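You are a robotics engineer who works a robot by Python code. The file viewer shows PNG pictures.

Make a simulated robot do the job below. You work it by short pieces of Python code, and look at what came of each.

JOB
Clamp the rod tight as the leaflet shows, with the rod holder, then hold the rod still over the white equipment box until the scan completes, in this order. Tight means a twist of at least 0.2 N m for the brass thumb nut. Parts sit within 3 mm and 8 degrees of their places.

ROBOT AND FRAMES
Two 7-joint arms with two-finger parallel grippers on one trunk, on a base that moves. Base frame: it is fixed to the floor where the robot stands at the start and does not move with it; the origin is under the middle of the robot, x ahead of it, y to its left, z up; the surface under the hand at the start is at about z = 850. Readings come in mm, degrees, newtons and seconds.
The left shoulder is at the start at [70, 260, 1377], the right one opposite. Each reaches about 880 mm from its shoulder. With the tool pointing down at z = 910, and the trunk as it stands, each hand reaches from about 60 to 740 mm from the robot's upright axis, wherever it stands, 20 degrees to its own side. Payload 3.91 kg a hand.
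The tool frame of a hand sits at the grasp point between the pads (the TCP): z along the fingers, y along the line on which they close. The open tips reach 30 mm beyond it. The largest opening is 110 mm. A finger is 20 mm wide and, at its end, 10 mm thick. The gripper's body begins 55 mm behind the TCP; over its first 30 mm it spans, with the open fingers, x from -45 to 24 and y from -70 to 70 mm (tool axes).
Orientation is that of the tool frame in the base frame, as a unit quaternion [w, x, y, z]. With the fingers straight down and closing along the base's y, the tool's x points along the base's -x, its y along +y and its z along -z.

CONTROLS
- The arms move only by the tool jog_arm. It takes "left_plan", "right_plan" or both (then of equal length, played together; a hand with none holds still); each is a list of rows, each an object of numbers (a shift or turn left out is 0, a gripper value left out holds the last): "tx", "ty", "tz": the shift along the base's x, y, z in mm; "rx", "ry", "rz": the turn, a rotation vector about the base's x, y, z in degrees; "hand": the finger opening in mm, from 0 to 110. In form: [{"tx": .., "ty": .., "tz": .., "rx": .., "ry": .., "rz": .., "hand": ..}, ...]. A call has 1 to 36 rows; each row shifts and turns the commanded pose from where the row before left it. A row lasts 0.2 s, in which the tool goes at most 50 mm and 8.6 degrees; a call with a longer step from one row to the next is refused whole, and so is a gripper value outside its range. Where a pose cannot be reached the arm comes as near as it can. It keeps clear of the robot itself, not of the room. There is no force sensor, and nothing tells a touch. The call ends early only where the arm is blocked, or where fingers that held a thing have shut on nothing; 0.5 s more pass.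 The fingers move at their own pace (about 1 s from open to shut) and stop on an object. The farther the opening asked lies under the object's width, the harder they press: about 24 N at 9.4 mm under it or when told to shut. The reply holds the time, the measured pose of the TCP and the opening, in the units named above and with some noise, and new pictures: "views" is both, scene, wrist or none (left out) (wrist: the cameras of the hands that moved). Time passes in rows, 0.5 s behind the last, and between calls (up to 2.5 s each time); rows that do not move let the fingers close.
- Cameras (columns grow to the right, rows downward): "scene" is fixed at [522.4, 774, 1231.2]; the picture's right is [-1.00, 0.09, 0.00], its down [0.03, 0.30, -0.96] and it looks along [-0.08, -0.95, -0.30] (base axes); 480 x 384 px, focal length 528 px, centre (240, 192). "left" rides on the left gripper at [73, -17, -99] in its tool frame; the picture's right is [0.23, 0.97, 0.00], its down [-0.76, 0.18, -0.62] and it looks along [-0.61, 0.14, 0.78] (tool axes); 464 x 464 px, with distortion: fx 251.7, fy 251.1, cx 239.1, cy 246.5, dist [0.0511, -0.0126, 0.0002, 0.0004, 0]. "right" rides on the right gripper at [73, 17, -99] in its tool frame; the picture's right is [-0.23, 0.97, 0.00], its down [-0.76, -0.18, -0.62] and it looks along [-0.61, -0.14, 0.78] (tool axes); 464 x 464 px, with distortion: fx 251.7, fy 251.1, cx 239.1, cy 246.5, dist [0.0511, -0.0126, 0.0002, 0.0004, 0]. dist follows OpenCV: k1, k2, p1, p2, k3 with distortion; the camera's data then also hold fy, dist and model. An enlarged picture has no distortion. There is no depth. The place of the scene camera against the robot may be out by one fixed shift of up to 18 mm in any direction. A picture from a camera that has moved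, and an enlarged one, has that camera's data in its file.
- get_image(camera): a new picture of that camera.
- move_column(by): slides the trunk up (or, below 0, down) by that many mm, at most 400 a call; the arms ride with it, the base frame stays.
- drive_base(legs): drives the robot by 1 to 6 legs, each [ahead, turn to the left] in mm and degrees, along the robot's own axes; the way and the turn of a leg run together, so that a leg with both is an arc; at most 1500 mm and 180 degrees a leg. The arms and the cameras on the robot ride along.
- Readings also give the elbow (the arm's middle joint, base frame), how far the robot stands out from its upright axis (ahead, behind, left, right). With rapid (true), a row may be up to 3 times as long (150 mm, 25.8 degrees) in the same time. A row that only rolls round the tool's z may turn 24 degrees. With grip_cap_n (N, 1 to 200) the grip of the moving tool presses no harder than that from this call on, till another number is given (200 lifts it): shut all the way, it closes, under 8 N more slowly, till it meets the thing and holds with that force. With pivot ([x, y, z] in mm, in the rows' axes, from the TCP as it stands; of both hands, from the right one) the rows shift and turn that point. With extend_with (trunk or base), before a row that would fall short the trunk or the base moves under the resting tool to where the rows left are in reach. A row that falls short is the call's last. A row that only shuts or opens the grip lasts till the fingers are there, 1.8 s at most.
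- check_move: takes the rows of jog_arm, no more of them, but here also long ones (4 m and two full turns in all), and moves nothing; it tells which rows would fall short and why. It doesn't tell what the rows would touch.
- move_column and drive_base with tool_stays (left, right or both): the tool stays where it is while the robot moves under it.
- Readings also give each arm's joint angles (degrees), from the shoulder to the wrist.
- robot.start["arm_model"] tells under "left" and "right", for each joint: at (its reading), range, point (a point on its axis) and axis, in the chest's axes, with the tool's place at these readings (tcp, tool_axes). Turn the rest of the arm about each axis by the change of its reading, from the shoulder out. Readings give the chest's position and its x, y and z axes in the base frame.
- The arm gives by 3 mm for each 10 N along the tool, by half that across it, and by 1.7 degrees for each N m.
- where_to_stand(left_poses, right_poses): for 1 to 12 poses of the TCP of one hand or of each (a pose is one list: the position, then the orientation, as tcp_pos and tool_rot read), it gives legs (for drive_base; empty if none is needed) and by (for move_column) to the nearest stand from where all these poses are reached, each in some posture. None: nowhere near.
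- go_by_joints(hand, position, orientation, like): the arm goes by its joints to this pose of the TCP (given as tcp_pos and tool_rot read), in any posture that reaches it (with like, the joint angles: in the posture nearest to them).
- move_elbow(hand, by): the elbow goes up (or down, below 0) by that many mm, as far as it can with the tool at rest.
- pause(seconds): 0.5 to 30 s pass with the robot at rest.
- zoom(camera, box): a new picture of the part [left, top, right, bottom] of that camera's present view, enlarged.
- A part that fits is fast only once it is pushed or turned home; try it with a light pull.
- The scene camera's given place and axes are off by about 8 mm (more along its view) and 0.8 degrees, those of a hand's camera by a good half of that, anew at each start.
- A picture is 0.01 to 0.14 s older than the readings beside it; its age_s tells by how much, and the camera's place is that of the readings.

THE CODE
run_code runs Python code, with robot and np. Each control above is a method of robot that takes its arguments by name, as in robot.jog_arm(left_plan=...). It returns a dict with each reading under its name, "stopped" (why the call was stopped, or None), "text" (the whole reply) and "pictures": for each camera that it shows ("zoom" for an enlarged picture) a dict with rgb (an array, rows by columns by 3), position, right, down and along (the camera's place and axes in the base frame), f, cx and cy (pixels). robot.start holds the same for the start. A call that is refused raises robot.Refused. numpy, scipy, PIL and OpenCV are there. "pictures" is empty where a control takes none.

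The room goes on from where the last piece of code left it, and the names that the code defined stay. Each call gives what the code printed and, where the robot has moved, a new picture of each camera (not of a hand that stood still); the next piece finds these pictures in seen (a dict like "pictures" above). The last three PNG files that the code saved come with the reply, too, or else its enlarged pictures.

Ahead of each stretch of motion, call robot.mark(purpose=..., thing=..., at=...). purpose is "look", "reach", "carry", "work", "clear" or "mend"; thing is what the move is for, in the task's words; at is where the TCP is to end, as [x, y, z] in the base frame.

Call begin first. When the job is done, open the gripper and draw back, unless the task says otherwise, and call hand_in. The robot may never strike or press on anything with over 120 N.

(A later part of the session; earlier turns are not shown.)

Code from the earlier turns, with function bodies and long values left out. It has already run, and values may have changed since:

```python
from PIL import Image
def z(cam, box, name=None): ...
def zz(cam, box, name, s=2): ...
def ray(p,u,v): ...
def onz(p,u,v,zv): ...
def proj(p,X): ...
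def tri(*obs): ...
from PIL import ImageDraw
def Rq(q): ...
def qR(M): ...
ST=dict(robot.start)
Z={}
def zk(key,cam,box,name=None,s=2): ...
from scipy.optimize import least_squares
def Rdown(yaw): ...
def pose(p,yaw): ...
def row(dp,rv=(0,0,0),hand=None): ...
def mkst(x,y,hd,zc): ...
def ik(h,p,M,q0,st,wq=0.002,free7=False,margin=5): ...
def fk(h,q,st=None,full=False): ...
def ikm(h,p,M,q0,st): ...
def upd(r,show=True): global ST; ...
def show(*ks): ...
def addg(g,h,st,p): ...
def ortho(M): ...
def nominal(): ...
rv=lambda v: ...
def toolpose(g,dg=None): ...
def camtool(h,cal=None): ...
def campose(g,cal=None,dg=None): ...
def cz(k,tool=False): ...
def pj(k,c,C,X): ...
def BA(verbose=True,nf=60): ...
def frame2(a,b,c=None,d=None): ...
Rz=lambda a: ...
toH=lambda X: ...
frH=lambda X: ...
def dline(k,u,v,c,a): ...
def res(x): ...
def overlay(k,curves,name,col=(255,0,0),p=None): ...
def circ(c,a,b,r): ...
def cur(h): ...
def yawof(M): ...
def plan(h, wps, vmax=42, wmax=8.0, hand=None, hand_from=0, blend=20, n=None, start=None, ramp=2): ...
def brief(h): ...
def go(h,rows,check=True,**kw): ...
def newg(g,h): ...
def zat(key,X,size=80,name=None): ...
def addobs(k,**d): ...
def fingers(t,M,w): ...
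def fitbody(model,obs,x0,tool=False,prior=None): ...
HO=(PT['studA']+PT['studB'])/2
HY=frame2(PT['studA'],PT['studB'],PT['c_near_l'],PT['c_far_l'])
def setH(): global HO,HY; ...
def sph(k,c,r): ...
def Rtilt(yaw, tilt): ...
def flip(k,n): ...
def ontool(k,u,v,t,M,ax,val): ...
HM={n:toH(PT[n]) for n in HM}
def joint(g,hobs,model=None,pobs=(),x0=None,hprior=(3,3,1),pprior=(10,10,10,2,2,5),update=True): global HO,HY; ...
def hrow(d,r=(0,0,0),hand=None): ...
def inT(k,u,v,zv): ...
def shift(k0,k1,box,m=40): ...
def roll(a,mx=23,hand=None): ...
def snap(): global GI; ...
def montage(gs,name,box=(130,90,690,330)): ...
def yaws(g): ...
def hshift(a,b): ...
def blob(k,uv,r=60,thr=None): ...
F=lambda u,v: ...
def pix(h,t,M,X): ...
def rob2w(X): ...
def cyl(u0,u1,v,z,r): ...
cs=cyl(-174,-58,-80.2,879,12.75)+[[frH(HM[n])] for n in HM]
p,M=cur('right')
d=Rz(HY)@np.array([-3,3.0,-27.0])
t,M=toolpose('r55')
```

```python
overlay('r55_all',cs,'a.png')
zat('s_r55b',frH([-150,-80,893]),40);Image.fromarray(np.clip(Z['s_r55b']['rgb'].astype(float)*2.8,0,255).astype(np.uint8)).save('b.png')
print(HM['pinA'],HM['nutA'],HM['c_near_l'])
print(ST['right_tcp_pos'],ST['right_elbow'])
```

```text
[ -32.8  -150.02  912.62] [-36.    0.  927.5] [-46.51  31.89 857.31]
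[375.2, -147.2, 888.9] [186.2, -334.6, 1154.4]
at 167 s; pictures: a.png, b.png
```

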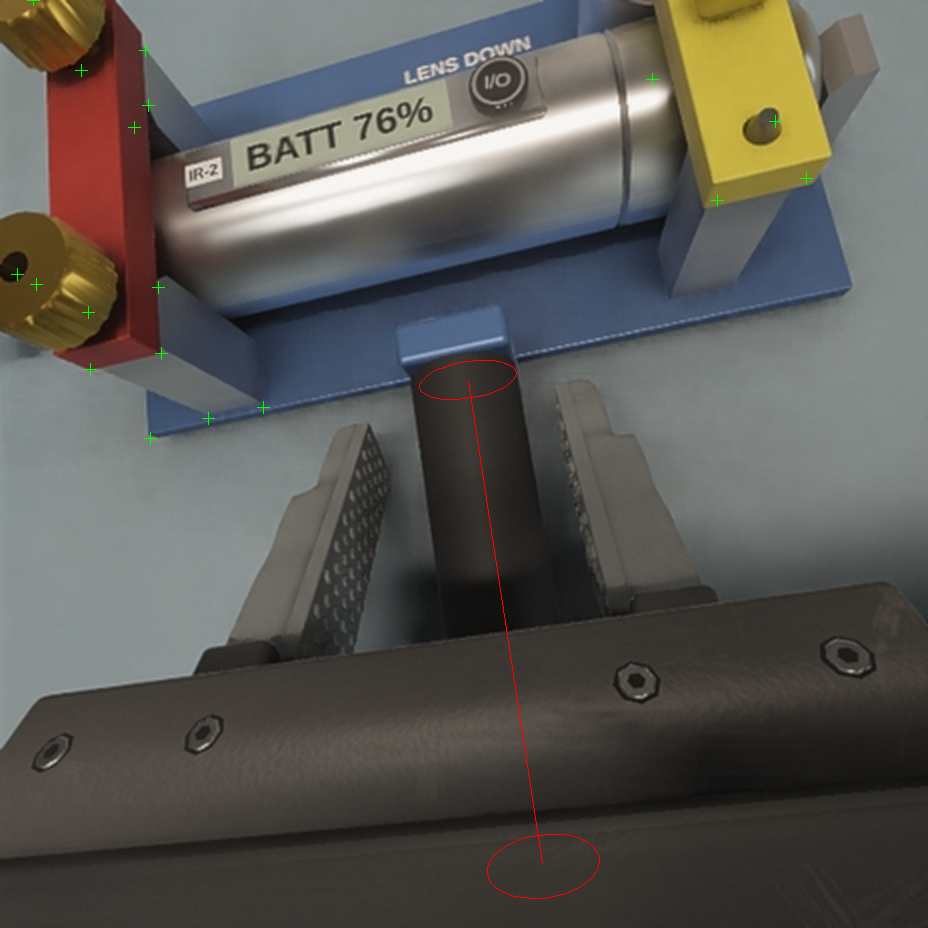

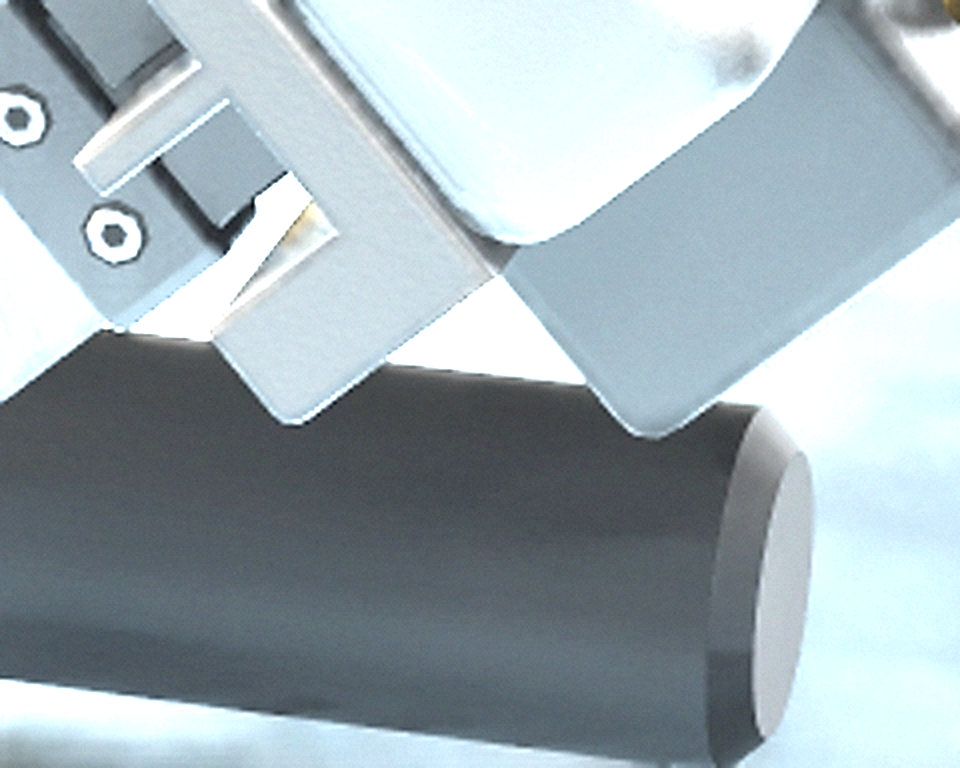

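```python
p,M=cur('right')
d=Rz(HY)@np.array([2,-2.2,-2.0])
robot.mark(purpose='reach',thing='rod holder',at=(p+d).tolist())
r=go('right',[row(d/2,hand=40),row(d/2,hand=34),row([0,0,0],hand=0)],grip_cap_n=200)
print(r['text'])
newg('r56','right');zk('r56_all','right',[0,0,464,464])
t,M=toolpose('r56');print(toH(t),yawof(M)-HY)
zat('s_r56',frH([-90,-80,890]),110)
show('r56_all','s_r56')
```

```text
right t 168.4 pos [ 376.  -149.8  887.7] yaw 155.80 tilt [ 38.31 -17.23] w 28.0 q [55.3, 6.2, -104.4, 89.3, -53.7, -80.8, -19.6] chest [-78.0, 47.7, 1380.7] stopped None
time: 168.4
left_tcp_pos: [280.2, 260.2, 978.7]
left_tool_rot: [-0.002, 0.712, -0.703, 0.0]
left_gripper_width: 59.4
left_joint angles: [83.6, 49.7, -127.8, 142.5, -64.4, -35.7, -73.7]
left_elbow: [413.2, 440.7, 1331.9]
right_tcp_pos: [376.0, -149.8, 887.7]
right_tool_rot: [0.084, 0.896, -0.192, 0.391]
right_gripper_width: 28.0
right_joint angles: [55.3, 6.2, -104.4, 89.3, -53.7, -80.8, -19.6]
right_elbow: [185.7, -333.0, 1159.7]
right joints allow a turn about the tool's z of: [360.0, -210.0]
trunk travel left (down, up): [-891.0, 49.0]
robot x, y, heading: [-83.1, 50.2, -19.5]
stands out: [524.0, 284.0, 612.0, 336.0]
chest position: [-78.0, 47.7, 1380.7]
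chest axes: [[0.9425, -0.3343, -0.0001], [0.3343, 0.9425, -0.0001], [0.0001, 0.0001, 1.0]]
[-88.58 -79.41 887.39] 180.06600219599122
at 168 s; pictures: scene, right, a.png, b.png
```

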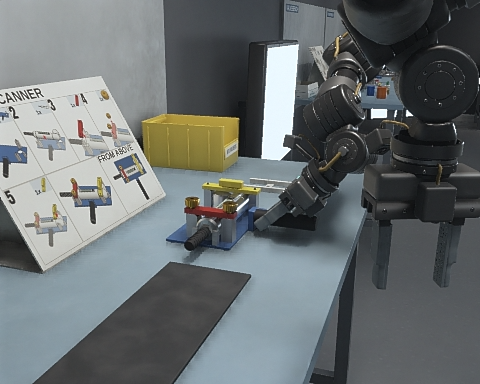

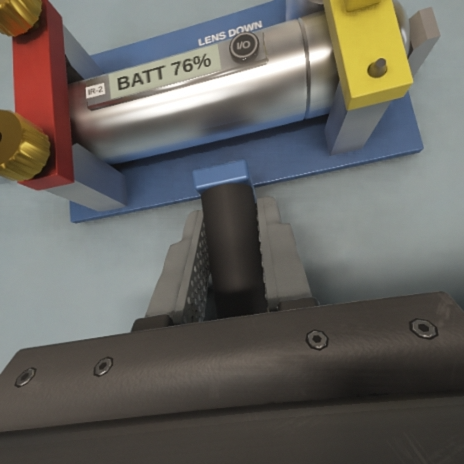

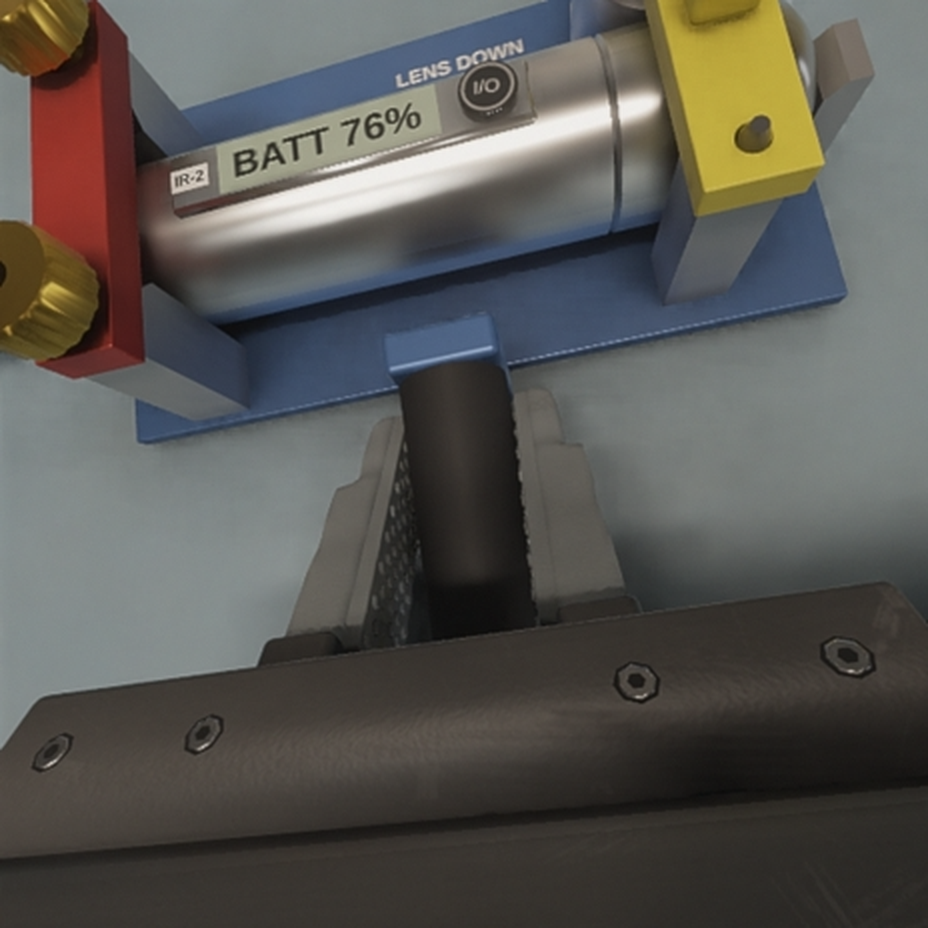

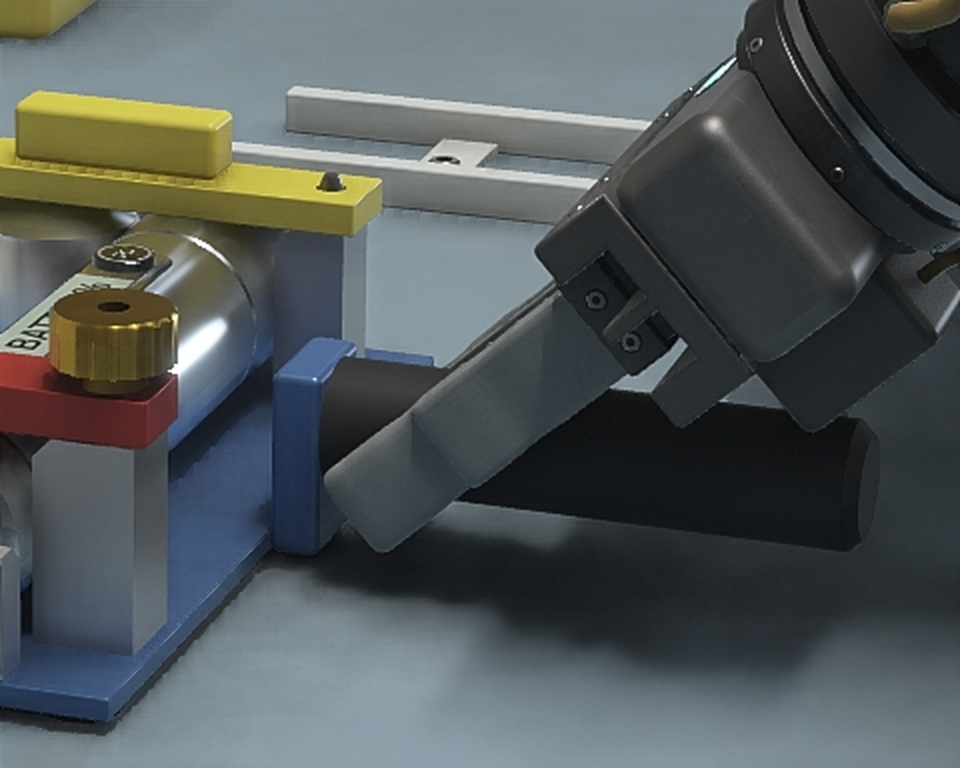

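```python
GRASP=(cur('right')[0].copy(),cur('right')[1].copy(),list(ST['right_joint angles']),list(ST['robot x, y, heading']),list(ST['chest position']))
zk('s_leaf9','scene',[0,70,250,270],'a.png')
zk('s_all9','scene',[0,0,480,384],'b.png')
newg('l90','left');zk('l90_all','left',[0,0,464,464],'c.png')
print(list(Z.keys()))
```

```text
['s_h', 'l0_st', 'l0_pin', 'l0_f1', 'l0_f2', 'l0_rod', 'r0_f1', 'r0_f2', 'r0_red', 's_rod', 's_handle', 'r0_nut', 'r0_H', 'r0_all', 'l0_all', 'l0_handle', 's_red', 's_yel', 's_n1', 'l1_st', 'l1_pin', 'l1_rod', 'l1_leaf', 'r1_red', 'r1_n2', 'l1_H', 'r1_H', 'l1_n1', 'l1_handle', 'l2_st', 'l2_rod', 'l3_rod', 's_g3', 's_h3', 'l4_rod', 's_g4', 'l5_all', 's_g5', 'l5_rod', 'l5_a', 'l5_b', 'l5_c', 's_g6', 'l6_rod', 's_t6', 'l6_a', 'l6_b', 's_t7', 'l7_rod', 'l8_all', 's_h8', 'l8_a', 'l8_b', 's_bin', 'r1_red2', 'r2_red', 'r3_red', 's_r3', 'r4_red', 's_r4', 'r4_a', 'r4_b', 'r5_a', 'r5_b', 's_r5', 'r6_red', 's_r6', 'r6_a', 'r6_b', 'r7_n', 'r8_n', 's_r8', 'r9_n', 'r9_h', 's_r9', 'r9_p', 'r10_n', 'r10_h', 's_r10', 'r11_n', 'r11_h', 's_r11', 'r12_n', 'r12_h', 's_r12', 'r13_n', 'r13_h', 's_r13', 'r14_n', 'r14_h', 's_r14', 'r15_n', 's_r15', 'r16_n', 's_r16', 'r17_n', 's_r17', 'r18_n', 's_r18', 'r19_n', 's_r19', 'r20_n', 's_r20', 's_r20b', 'r21_n', 's_r21', 'r22_n', 's_r22', 'r23_n', 's_r23', 'r24_n', 's_r24', 'r25_n', 's_r25', 'r25_all', 'r26_n', 's_r26', 'r26_all', 'r27_n', 's_r27', 'r30_n', 'r30_all', 'r30_y', 'r31_n', 'r31_y', 'r32_n', 's_r32', 'r32_h', 'r32_p', 'r33_n', 's_r33', 'r33_h', 'r33_p', 'r34_n', 's_r34', 'r35_n', 's_r35', 'r36_n', 's_r36', 'r37_n', 's_r37', 'r38_n', 's_r38', 'r39_n', 's_r39', 'r40_n', 's_r40', 'r41_n', 's_r41', 'r42_n', 's_r42', 'r43_n', 's_r43', 'r43_all', 'r44_y', 's_y44', 'r45_a', 'r45_b', 's_r45', 'r45_c', 'r46_a', 'r46_b',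 's_r46', 'r46_c', 'r46_d', 'r47_a', 's_r47', 'r48_a', 's_r48', 'r49_all', 's_h49', 'r49_a', 'l8_c', 'r49_b', 'r49_c', 'r50_a', 'r50_b', 'r50_c', 'r50_d', 'r51_a', 'r51_b', 's_h51', 's_hh51', 'r52_all', 'r53_all', 's_r53', 'r54_all', 's_r54', 'r55_all', 's_r55', 's_r55b', 'r56_all', 's_r56', 's_leaf9', 's_all9', 'l90_all']
at 168 s; pictures: a.png, b.png, c.png
```

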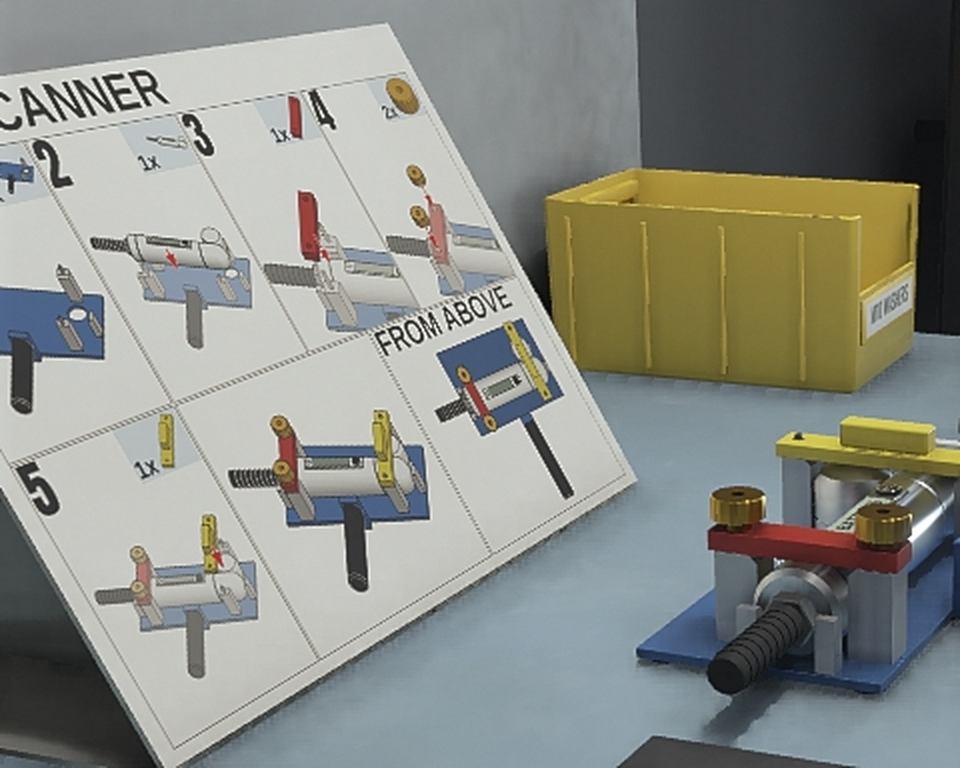

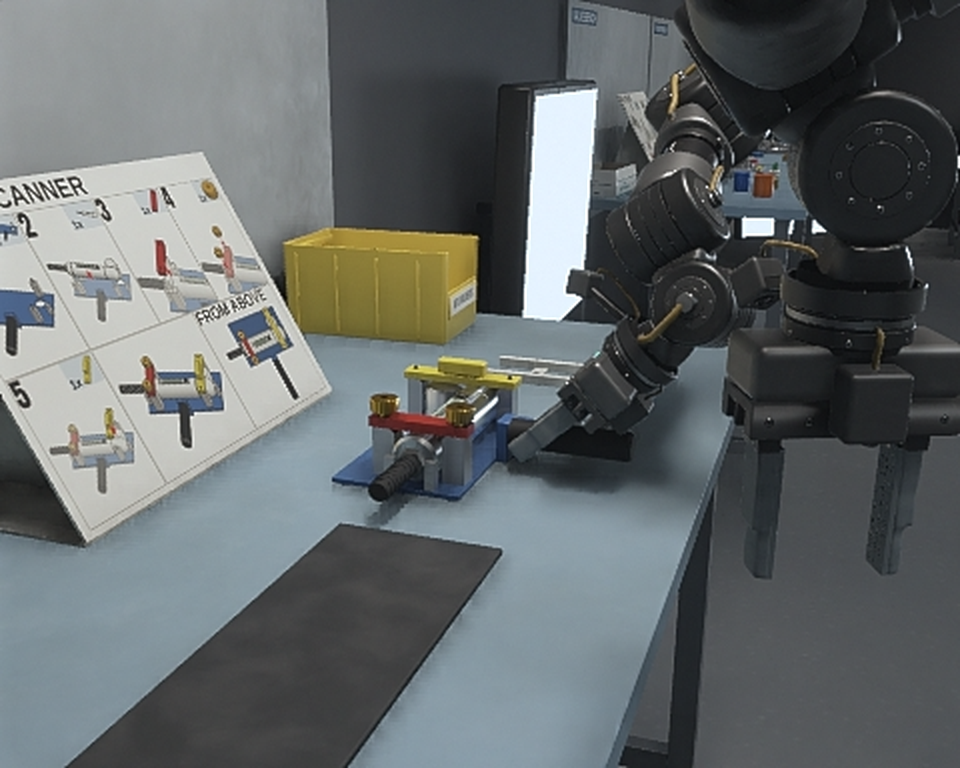

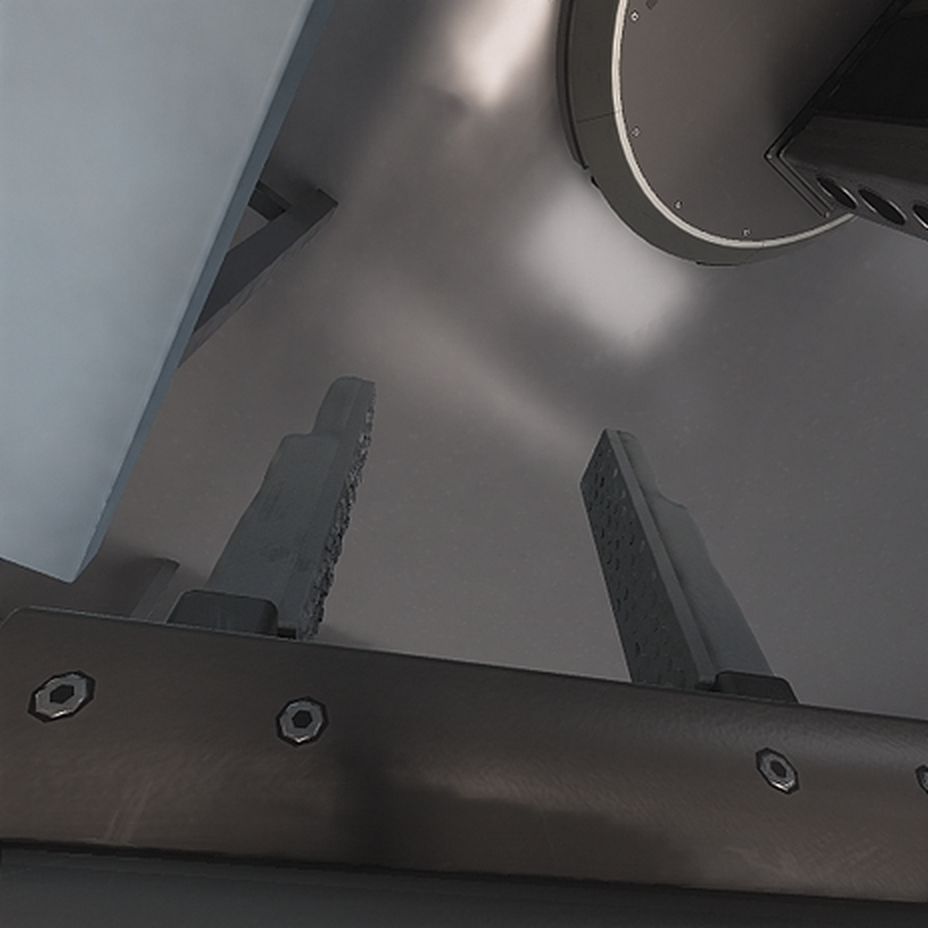

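```python
def sheet(keys,name,cols=2,s=600):
    rows_=(len(keys)+cols-1)//cols
    W=Image.new('RGB',(cols*s,rows_*s))
    for i,k in enumerate(keys):
        im=Image.fromarray(Z[k]['rgb']).resize((s,s));d=ImageDraw.Draw(im);d.text((5,5),k,fill=(255,255,0))
        W.paste(im,((i%cols)*s,(i//cols)*s))
    W.save(name)
sheet(['r49_all','r49_a','r49_b','r49_c'],'a.png')
sheet(['r50_a','r50_b','r51_a','r51_b'],'b.png')
sheet(['l8_all','l8_c','r0_all','r52_all'],'c.png')
```

```text
at 168 s; pictures: a.png, b.png, c.png
```

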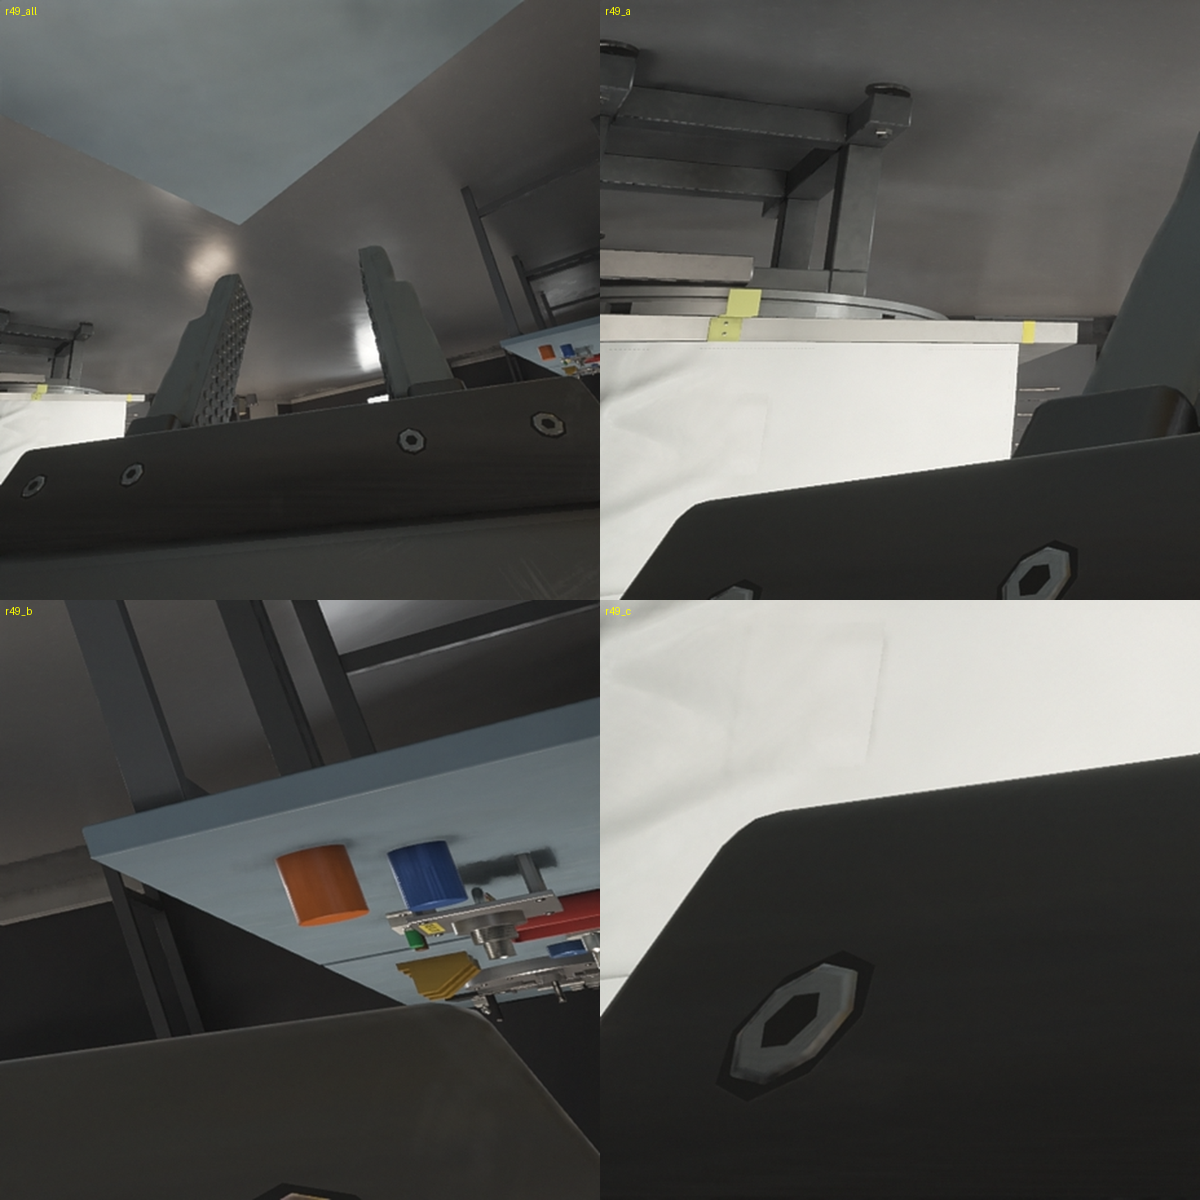

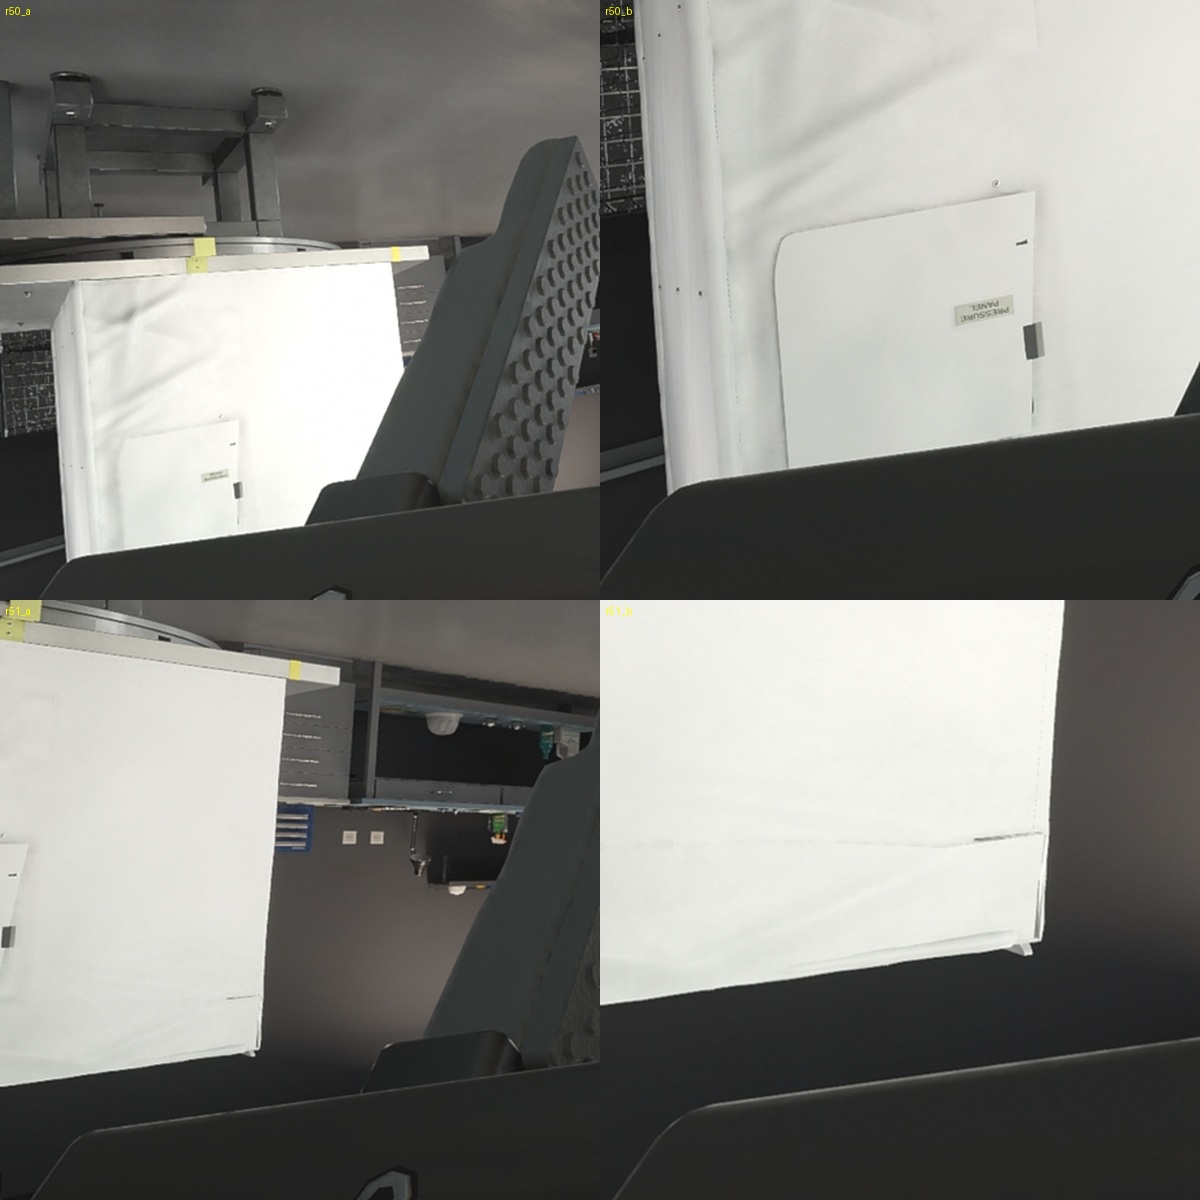

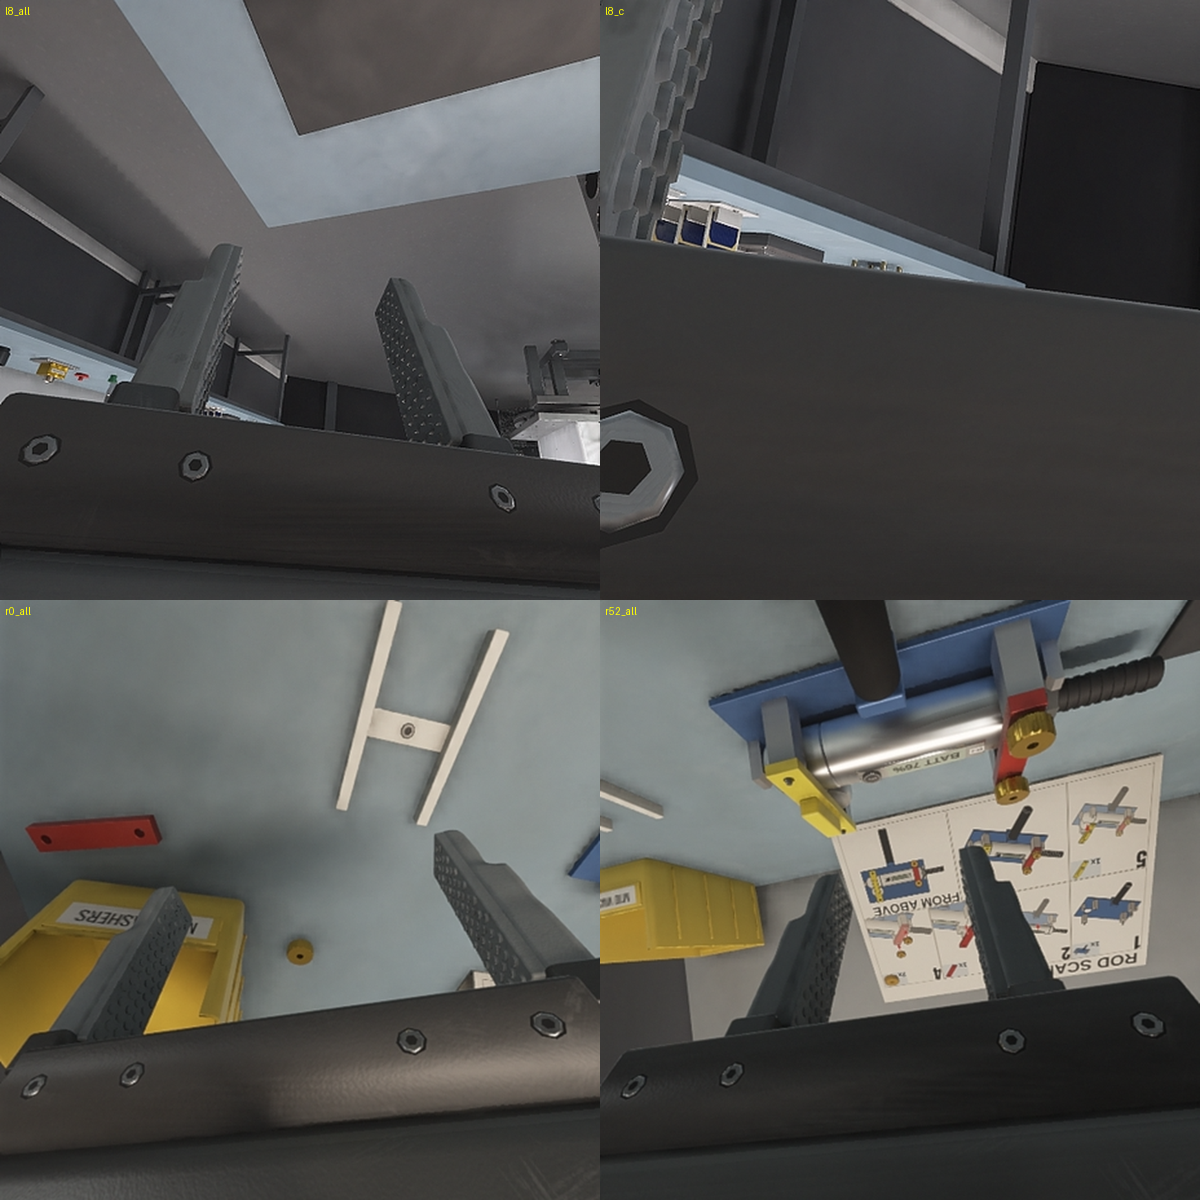

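```python
zk('s_w1','scene',[280,40,360,104],'a.png')
zk('s_w2','scene',[350,60,430,124],'b.png')
Image.fromarray(Z['l8_all']['rgb'][::-1,::-1]).save('c.png')
```

```text
at 168 s; pictures: a.png, b.png, c.png
```

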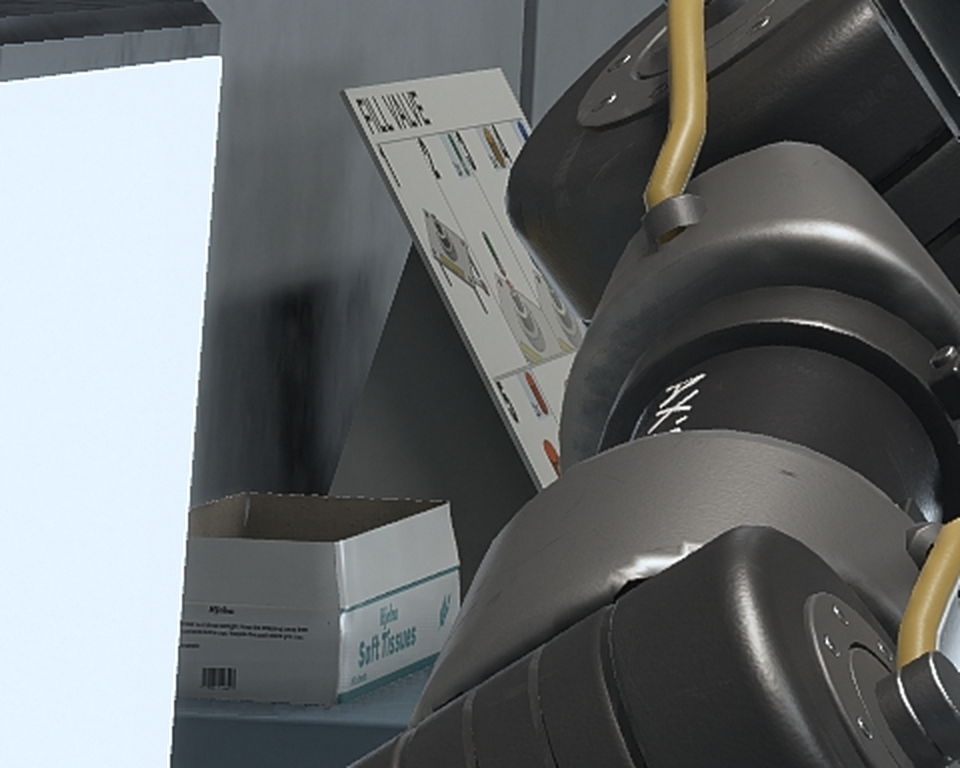

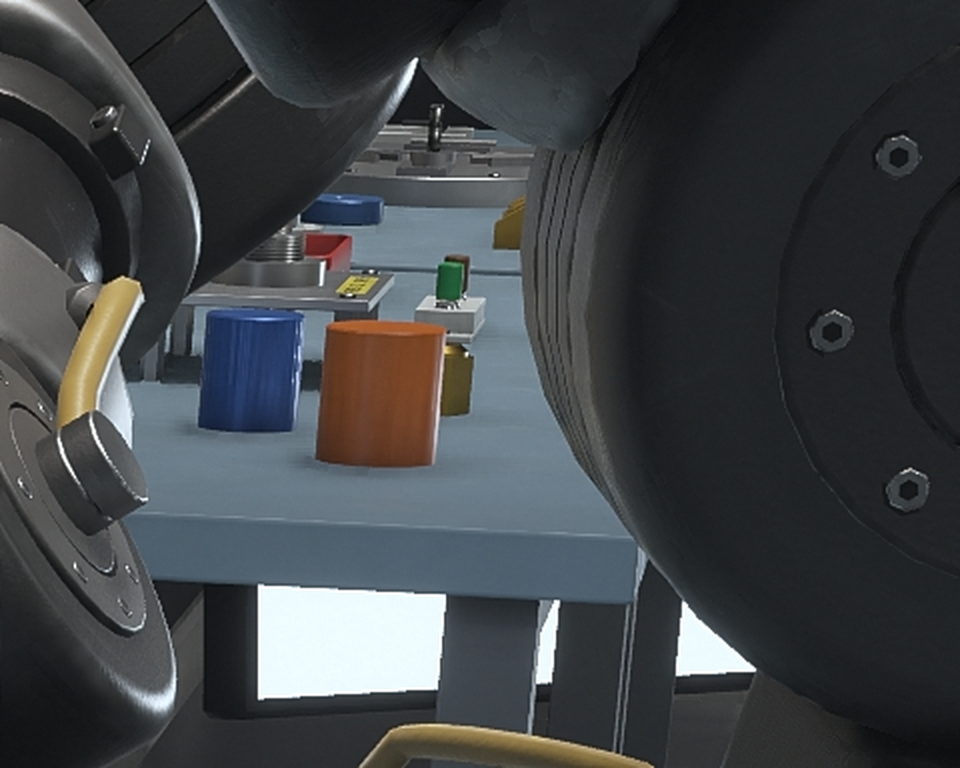

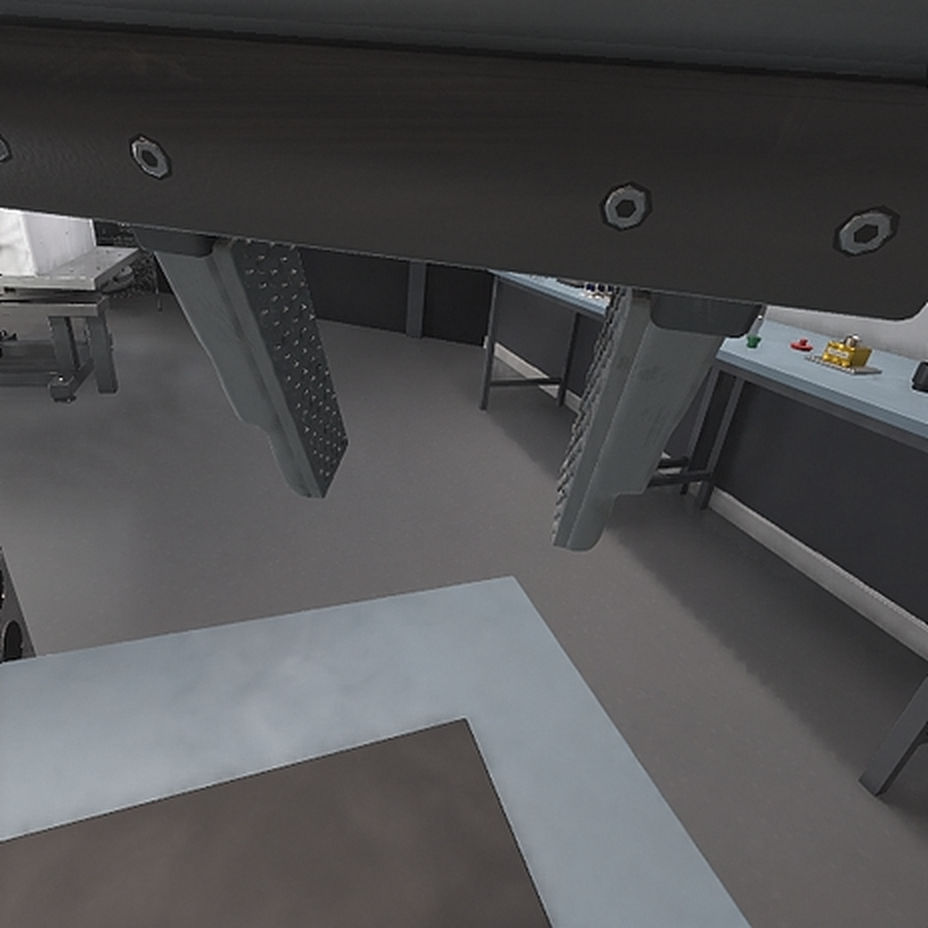

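```python
p,M=cur('right')
robot.mark(purpose='carry',thing='rod holder with the rod',at=(p+[0,0,60]).tolist())
go('right',plan('right',[(p+[0,0,60],None)],vmax=18,ramp=3))
newg('r57','right');zk('r57_all','right',[0,0,464,464])
t,M=toolpose('r57');print(toH(t),yawof(M)-HY,Rz(HY).T@M)
zat('s_r57',frH([-60,-80,930]),150)
show('r57_all','s_r57')
```

```text
right t 170.4 pos [ 376.9 -149.2  944.6] yaw 155.91 tilt [ 37.16 -16.95] w 27.5 q [40.2, 8.8, -71.0, 97.7, -70.4, -93.3, -35.2] chest [-75.3, 47.4, 1380.7] stopped None
[-88.63 -79.97 944.89] 180.07619475384894 [[ 0.7   0.    0.71]
 [ 0.01 -1.   -0.  ]
 [ 0.71  0.01 -0.7 ]]
at 170 s; pictures: scene, right, a.png, b.png
```

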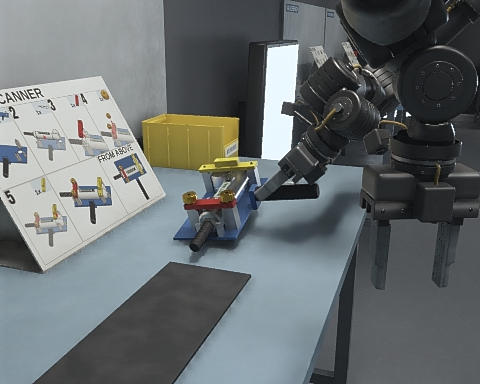

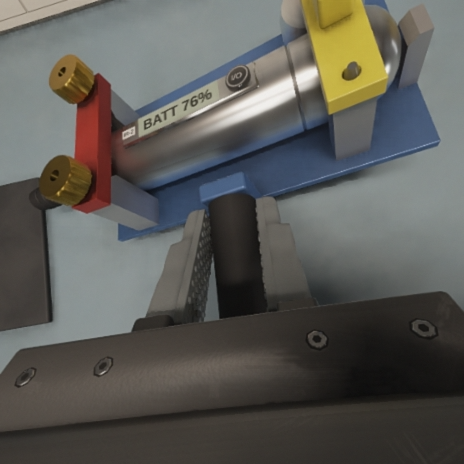

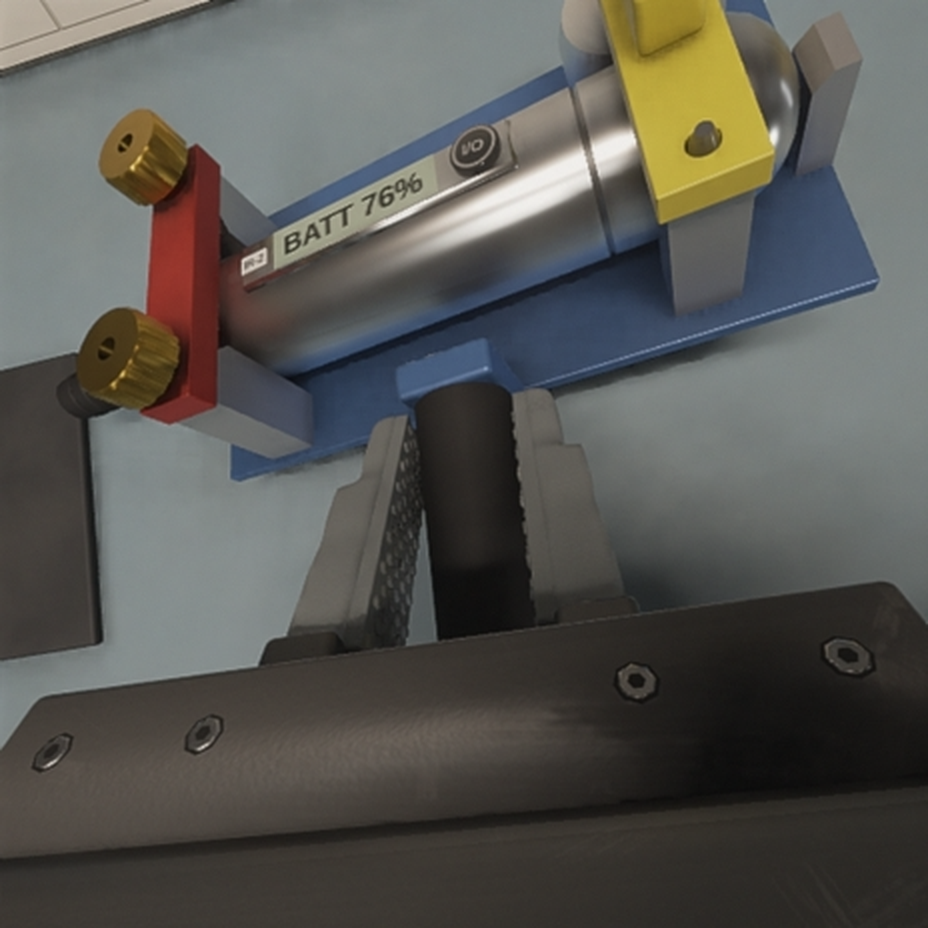

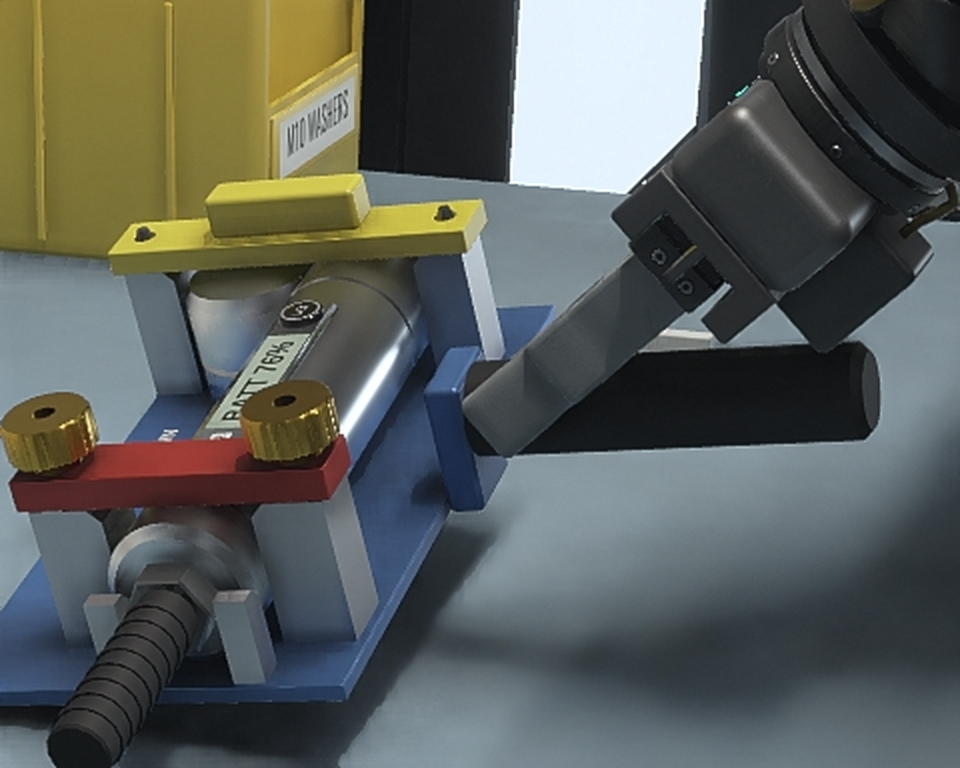

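```python
HM['c_near_r']=np.array([-46.5,-190,857.3])
HC=np.array([-88.6,-80.2,879.])
def fitH(obs,x0=None):
    # holder point X -> T + R@(X-HC)
    def res(x):
        R=Rz(HY)@rv(x[3:]);o=[]
        for k,d in obs:
            c=cz(k)
            for n,uv in d.items(): o.append((np.array(proj(c,x[:3]+R@(HM[n]-HC)))-uv))
        return np.concatenate(o)
    s=least_squares(res,np.r_[frH(HC),0,0,0] if x0 is None else x0)
    print('res',s.fun.round(1));return s.x[:3],Rz(HY)@rv(s.x[3:]),s.x[3:]
o_w=('r57_all',dict(nutB=(124,143),nutA=(107,347),pinA=(705,128),c_near_l=(233,474),c_near_r=(877,282)))
o_s=('s_r57',dict(nutB=(43,412),nutA=(285,401),pinA=(445,207),pinB=(143,228),c_near_l=(343,686)))
t,M=toolpose('r57')
for ob in ([o_w],[o_s],[o_w,o_s]):
    T,R,a=fitH(ob);print('handle pt',toH(T),'rot',a,'in tool',M.T@(T-t))
    print(' corners z',[(T+R@(np.array(X)-HC))[2].round(1) for X in ([75,32,849.5],[-46,32,849.5],[75,-190,849.5],[-46,-190,849.5],[0,110,872])])
T0,R0,a0=fitH([('r56_all',dict(pinA=(762,122),c_near_l=(136,439),c_near_r=(845,293),nutA=(-6,272)))])
t0,M0=toolpose('r56');print(toH(T0),a0,M0.T@(T0-t0))
zk('s_r57b','scene',[165,215,225,263],'a.png')
zk('s_r57c','scene',[280,165,330,205]);Image.fromarray(np.clip(Z['s_r57c']['rgb'].astype(float)*2.5,0,255).astype(np.uint8)).save('b.png')
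```

```text
res [ 1.3 -2.2  0.9  0.5 -1.2  1.9 -2.5  1.9  1.3 -2.3]
handle pt [-88.69 -80.23 926.45] rot [-12.72   8.65   0.74] in tool [-13.17   0.11  12.9 ]
 corners z [np.float64(848.9), np.float64(867.1), np.float64(897.4), np.float64(915.6), np.float64(864.8)]
res [ 0.7  0.3  0.2 -0.7 -0.1 -0.4 -0.1  0.3 -0.7  0.6]
handle pt [-91.17 -76.68 929.07] rot [-12.71   9.14   0.71] in tool [-13.03  -3.42   9.28]
 corners z [np.float64(850.2), np.float64(869.4), np.float64(898.6), np.float64(917.8), np.float64(866.8)]
res [ 0.6 -1.5 -0.5  1.7  0.7  1.9 -3.1  3.6  3.7 -1.4  0.7  0.1 -0.5  0.4
 -1.8  1.4 -1.1  0.3 -2.9  0.6]
handle pt [-89.31 -80.37 927.17] rot [-12.69   8.8    0.78] in tool [-13.1    0.26  11.95]
 corners z [np.float64(849.2), np.float64(867.8), np.float64(897.6), np.float64(916.1), np.float64(865.4)]
res [-0.3  0.4 -0.7  0.1  0.6 -0.5  0.3 -0.1]
[-86.14 -80.17 878.67] [ 0.72 -0.05  0.2 ] [-4.72  0.75  7.73]
at 170 s; pictures: a.png, b.png
```

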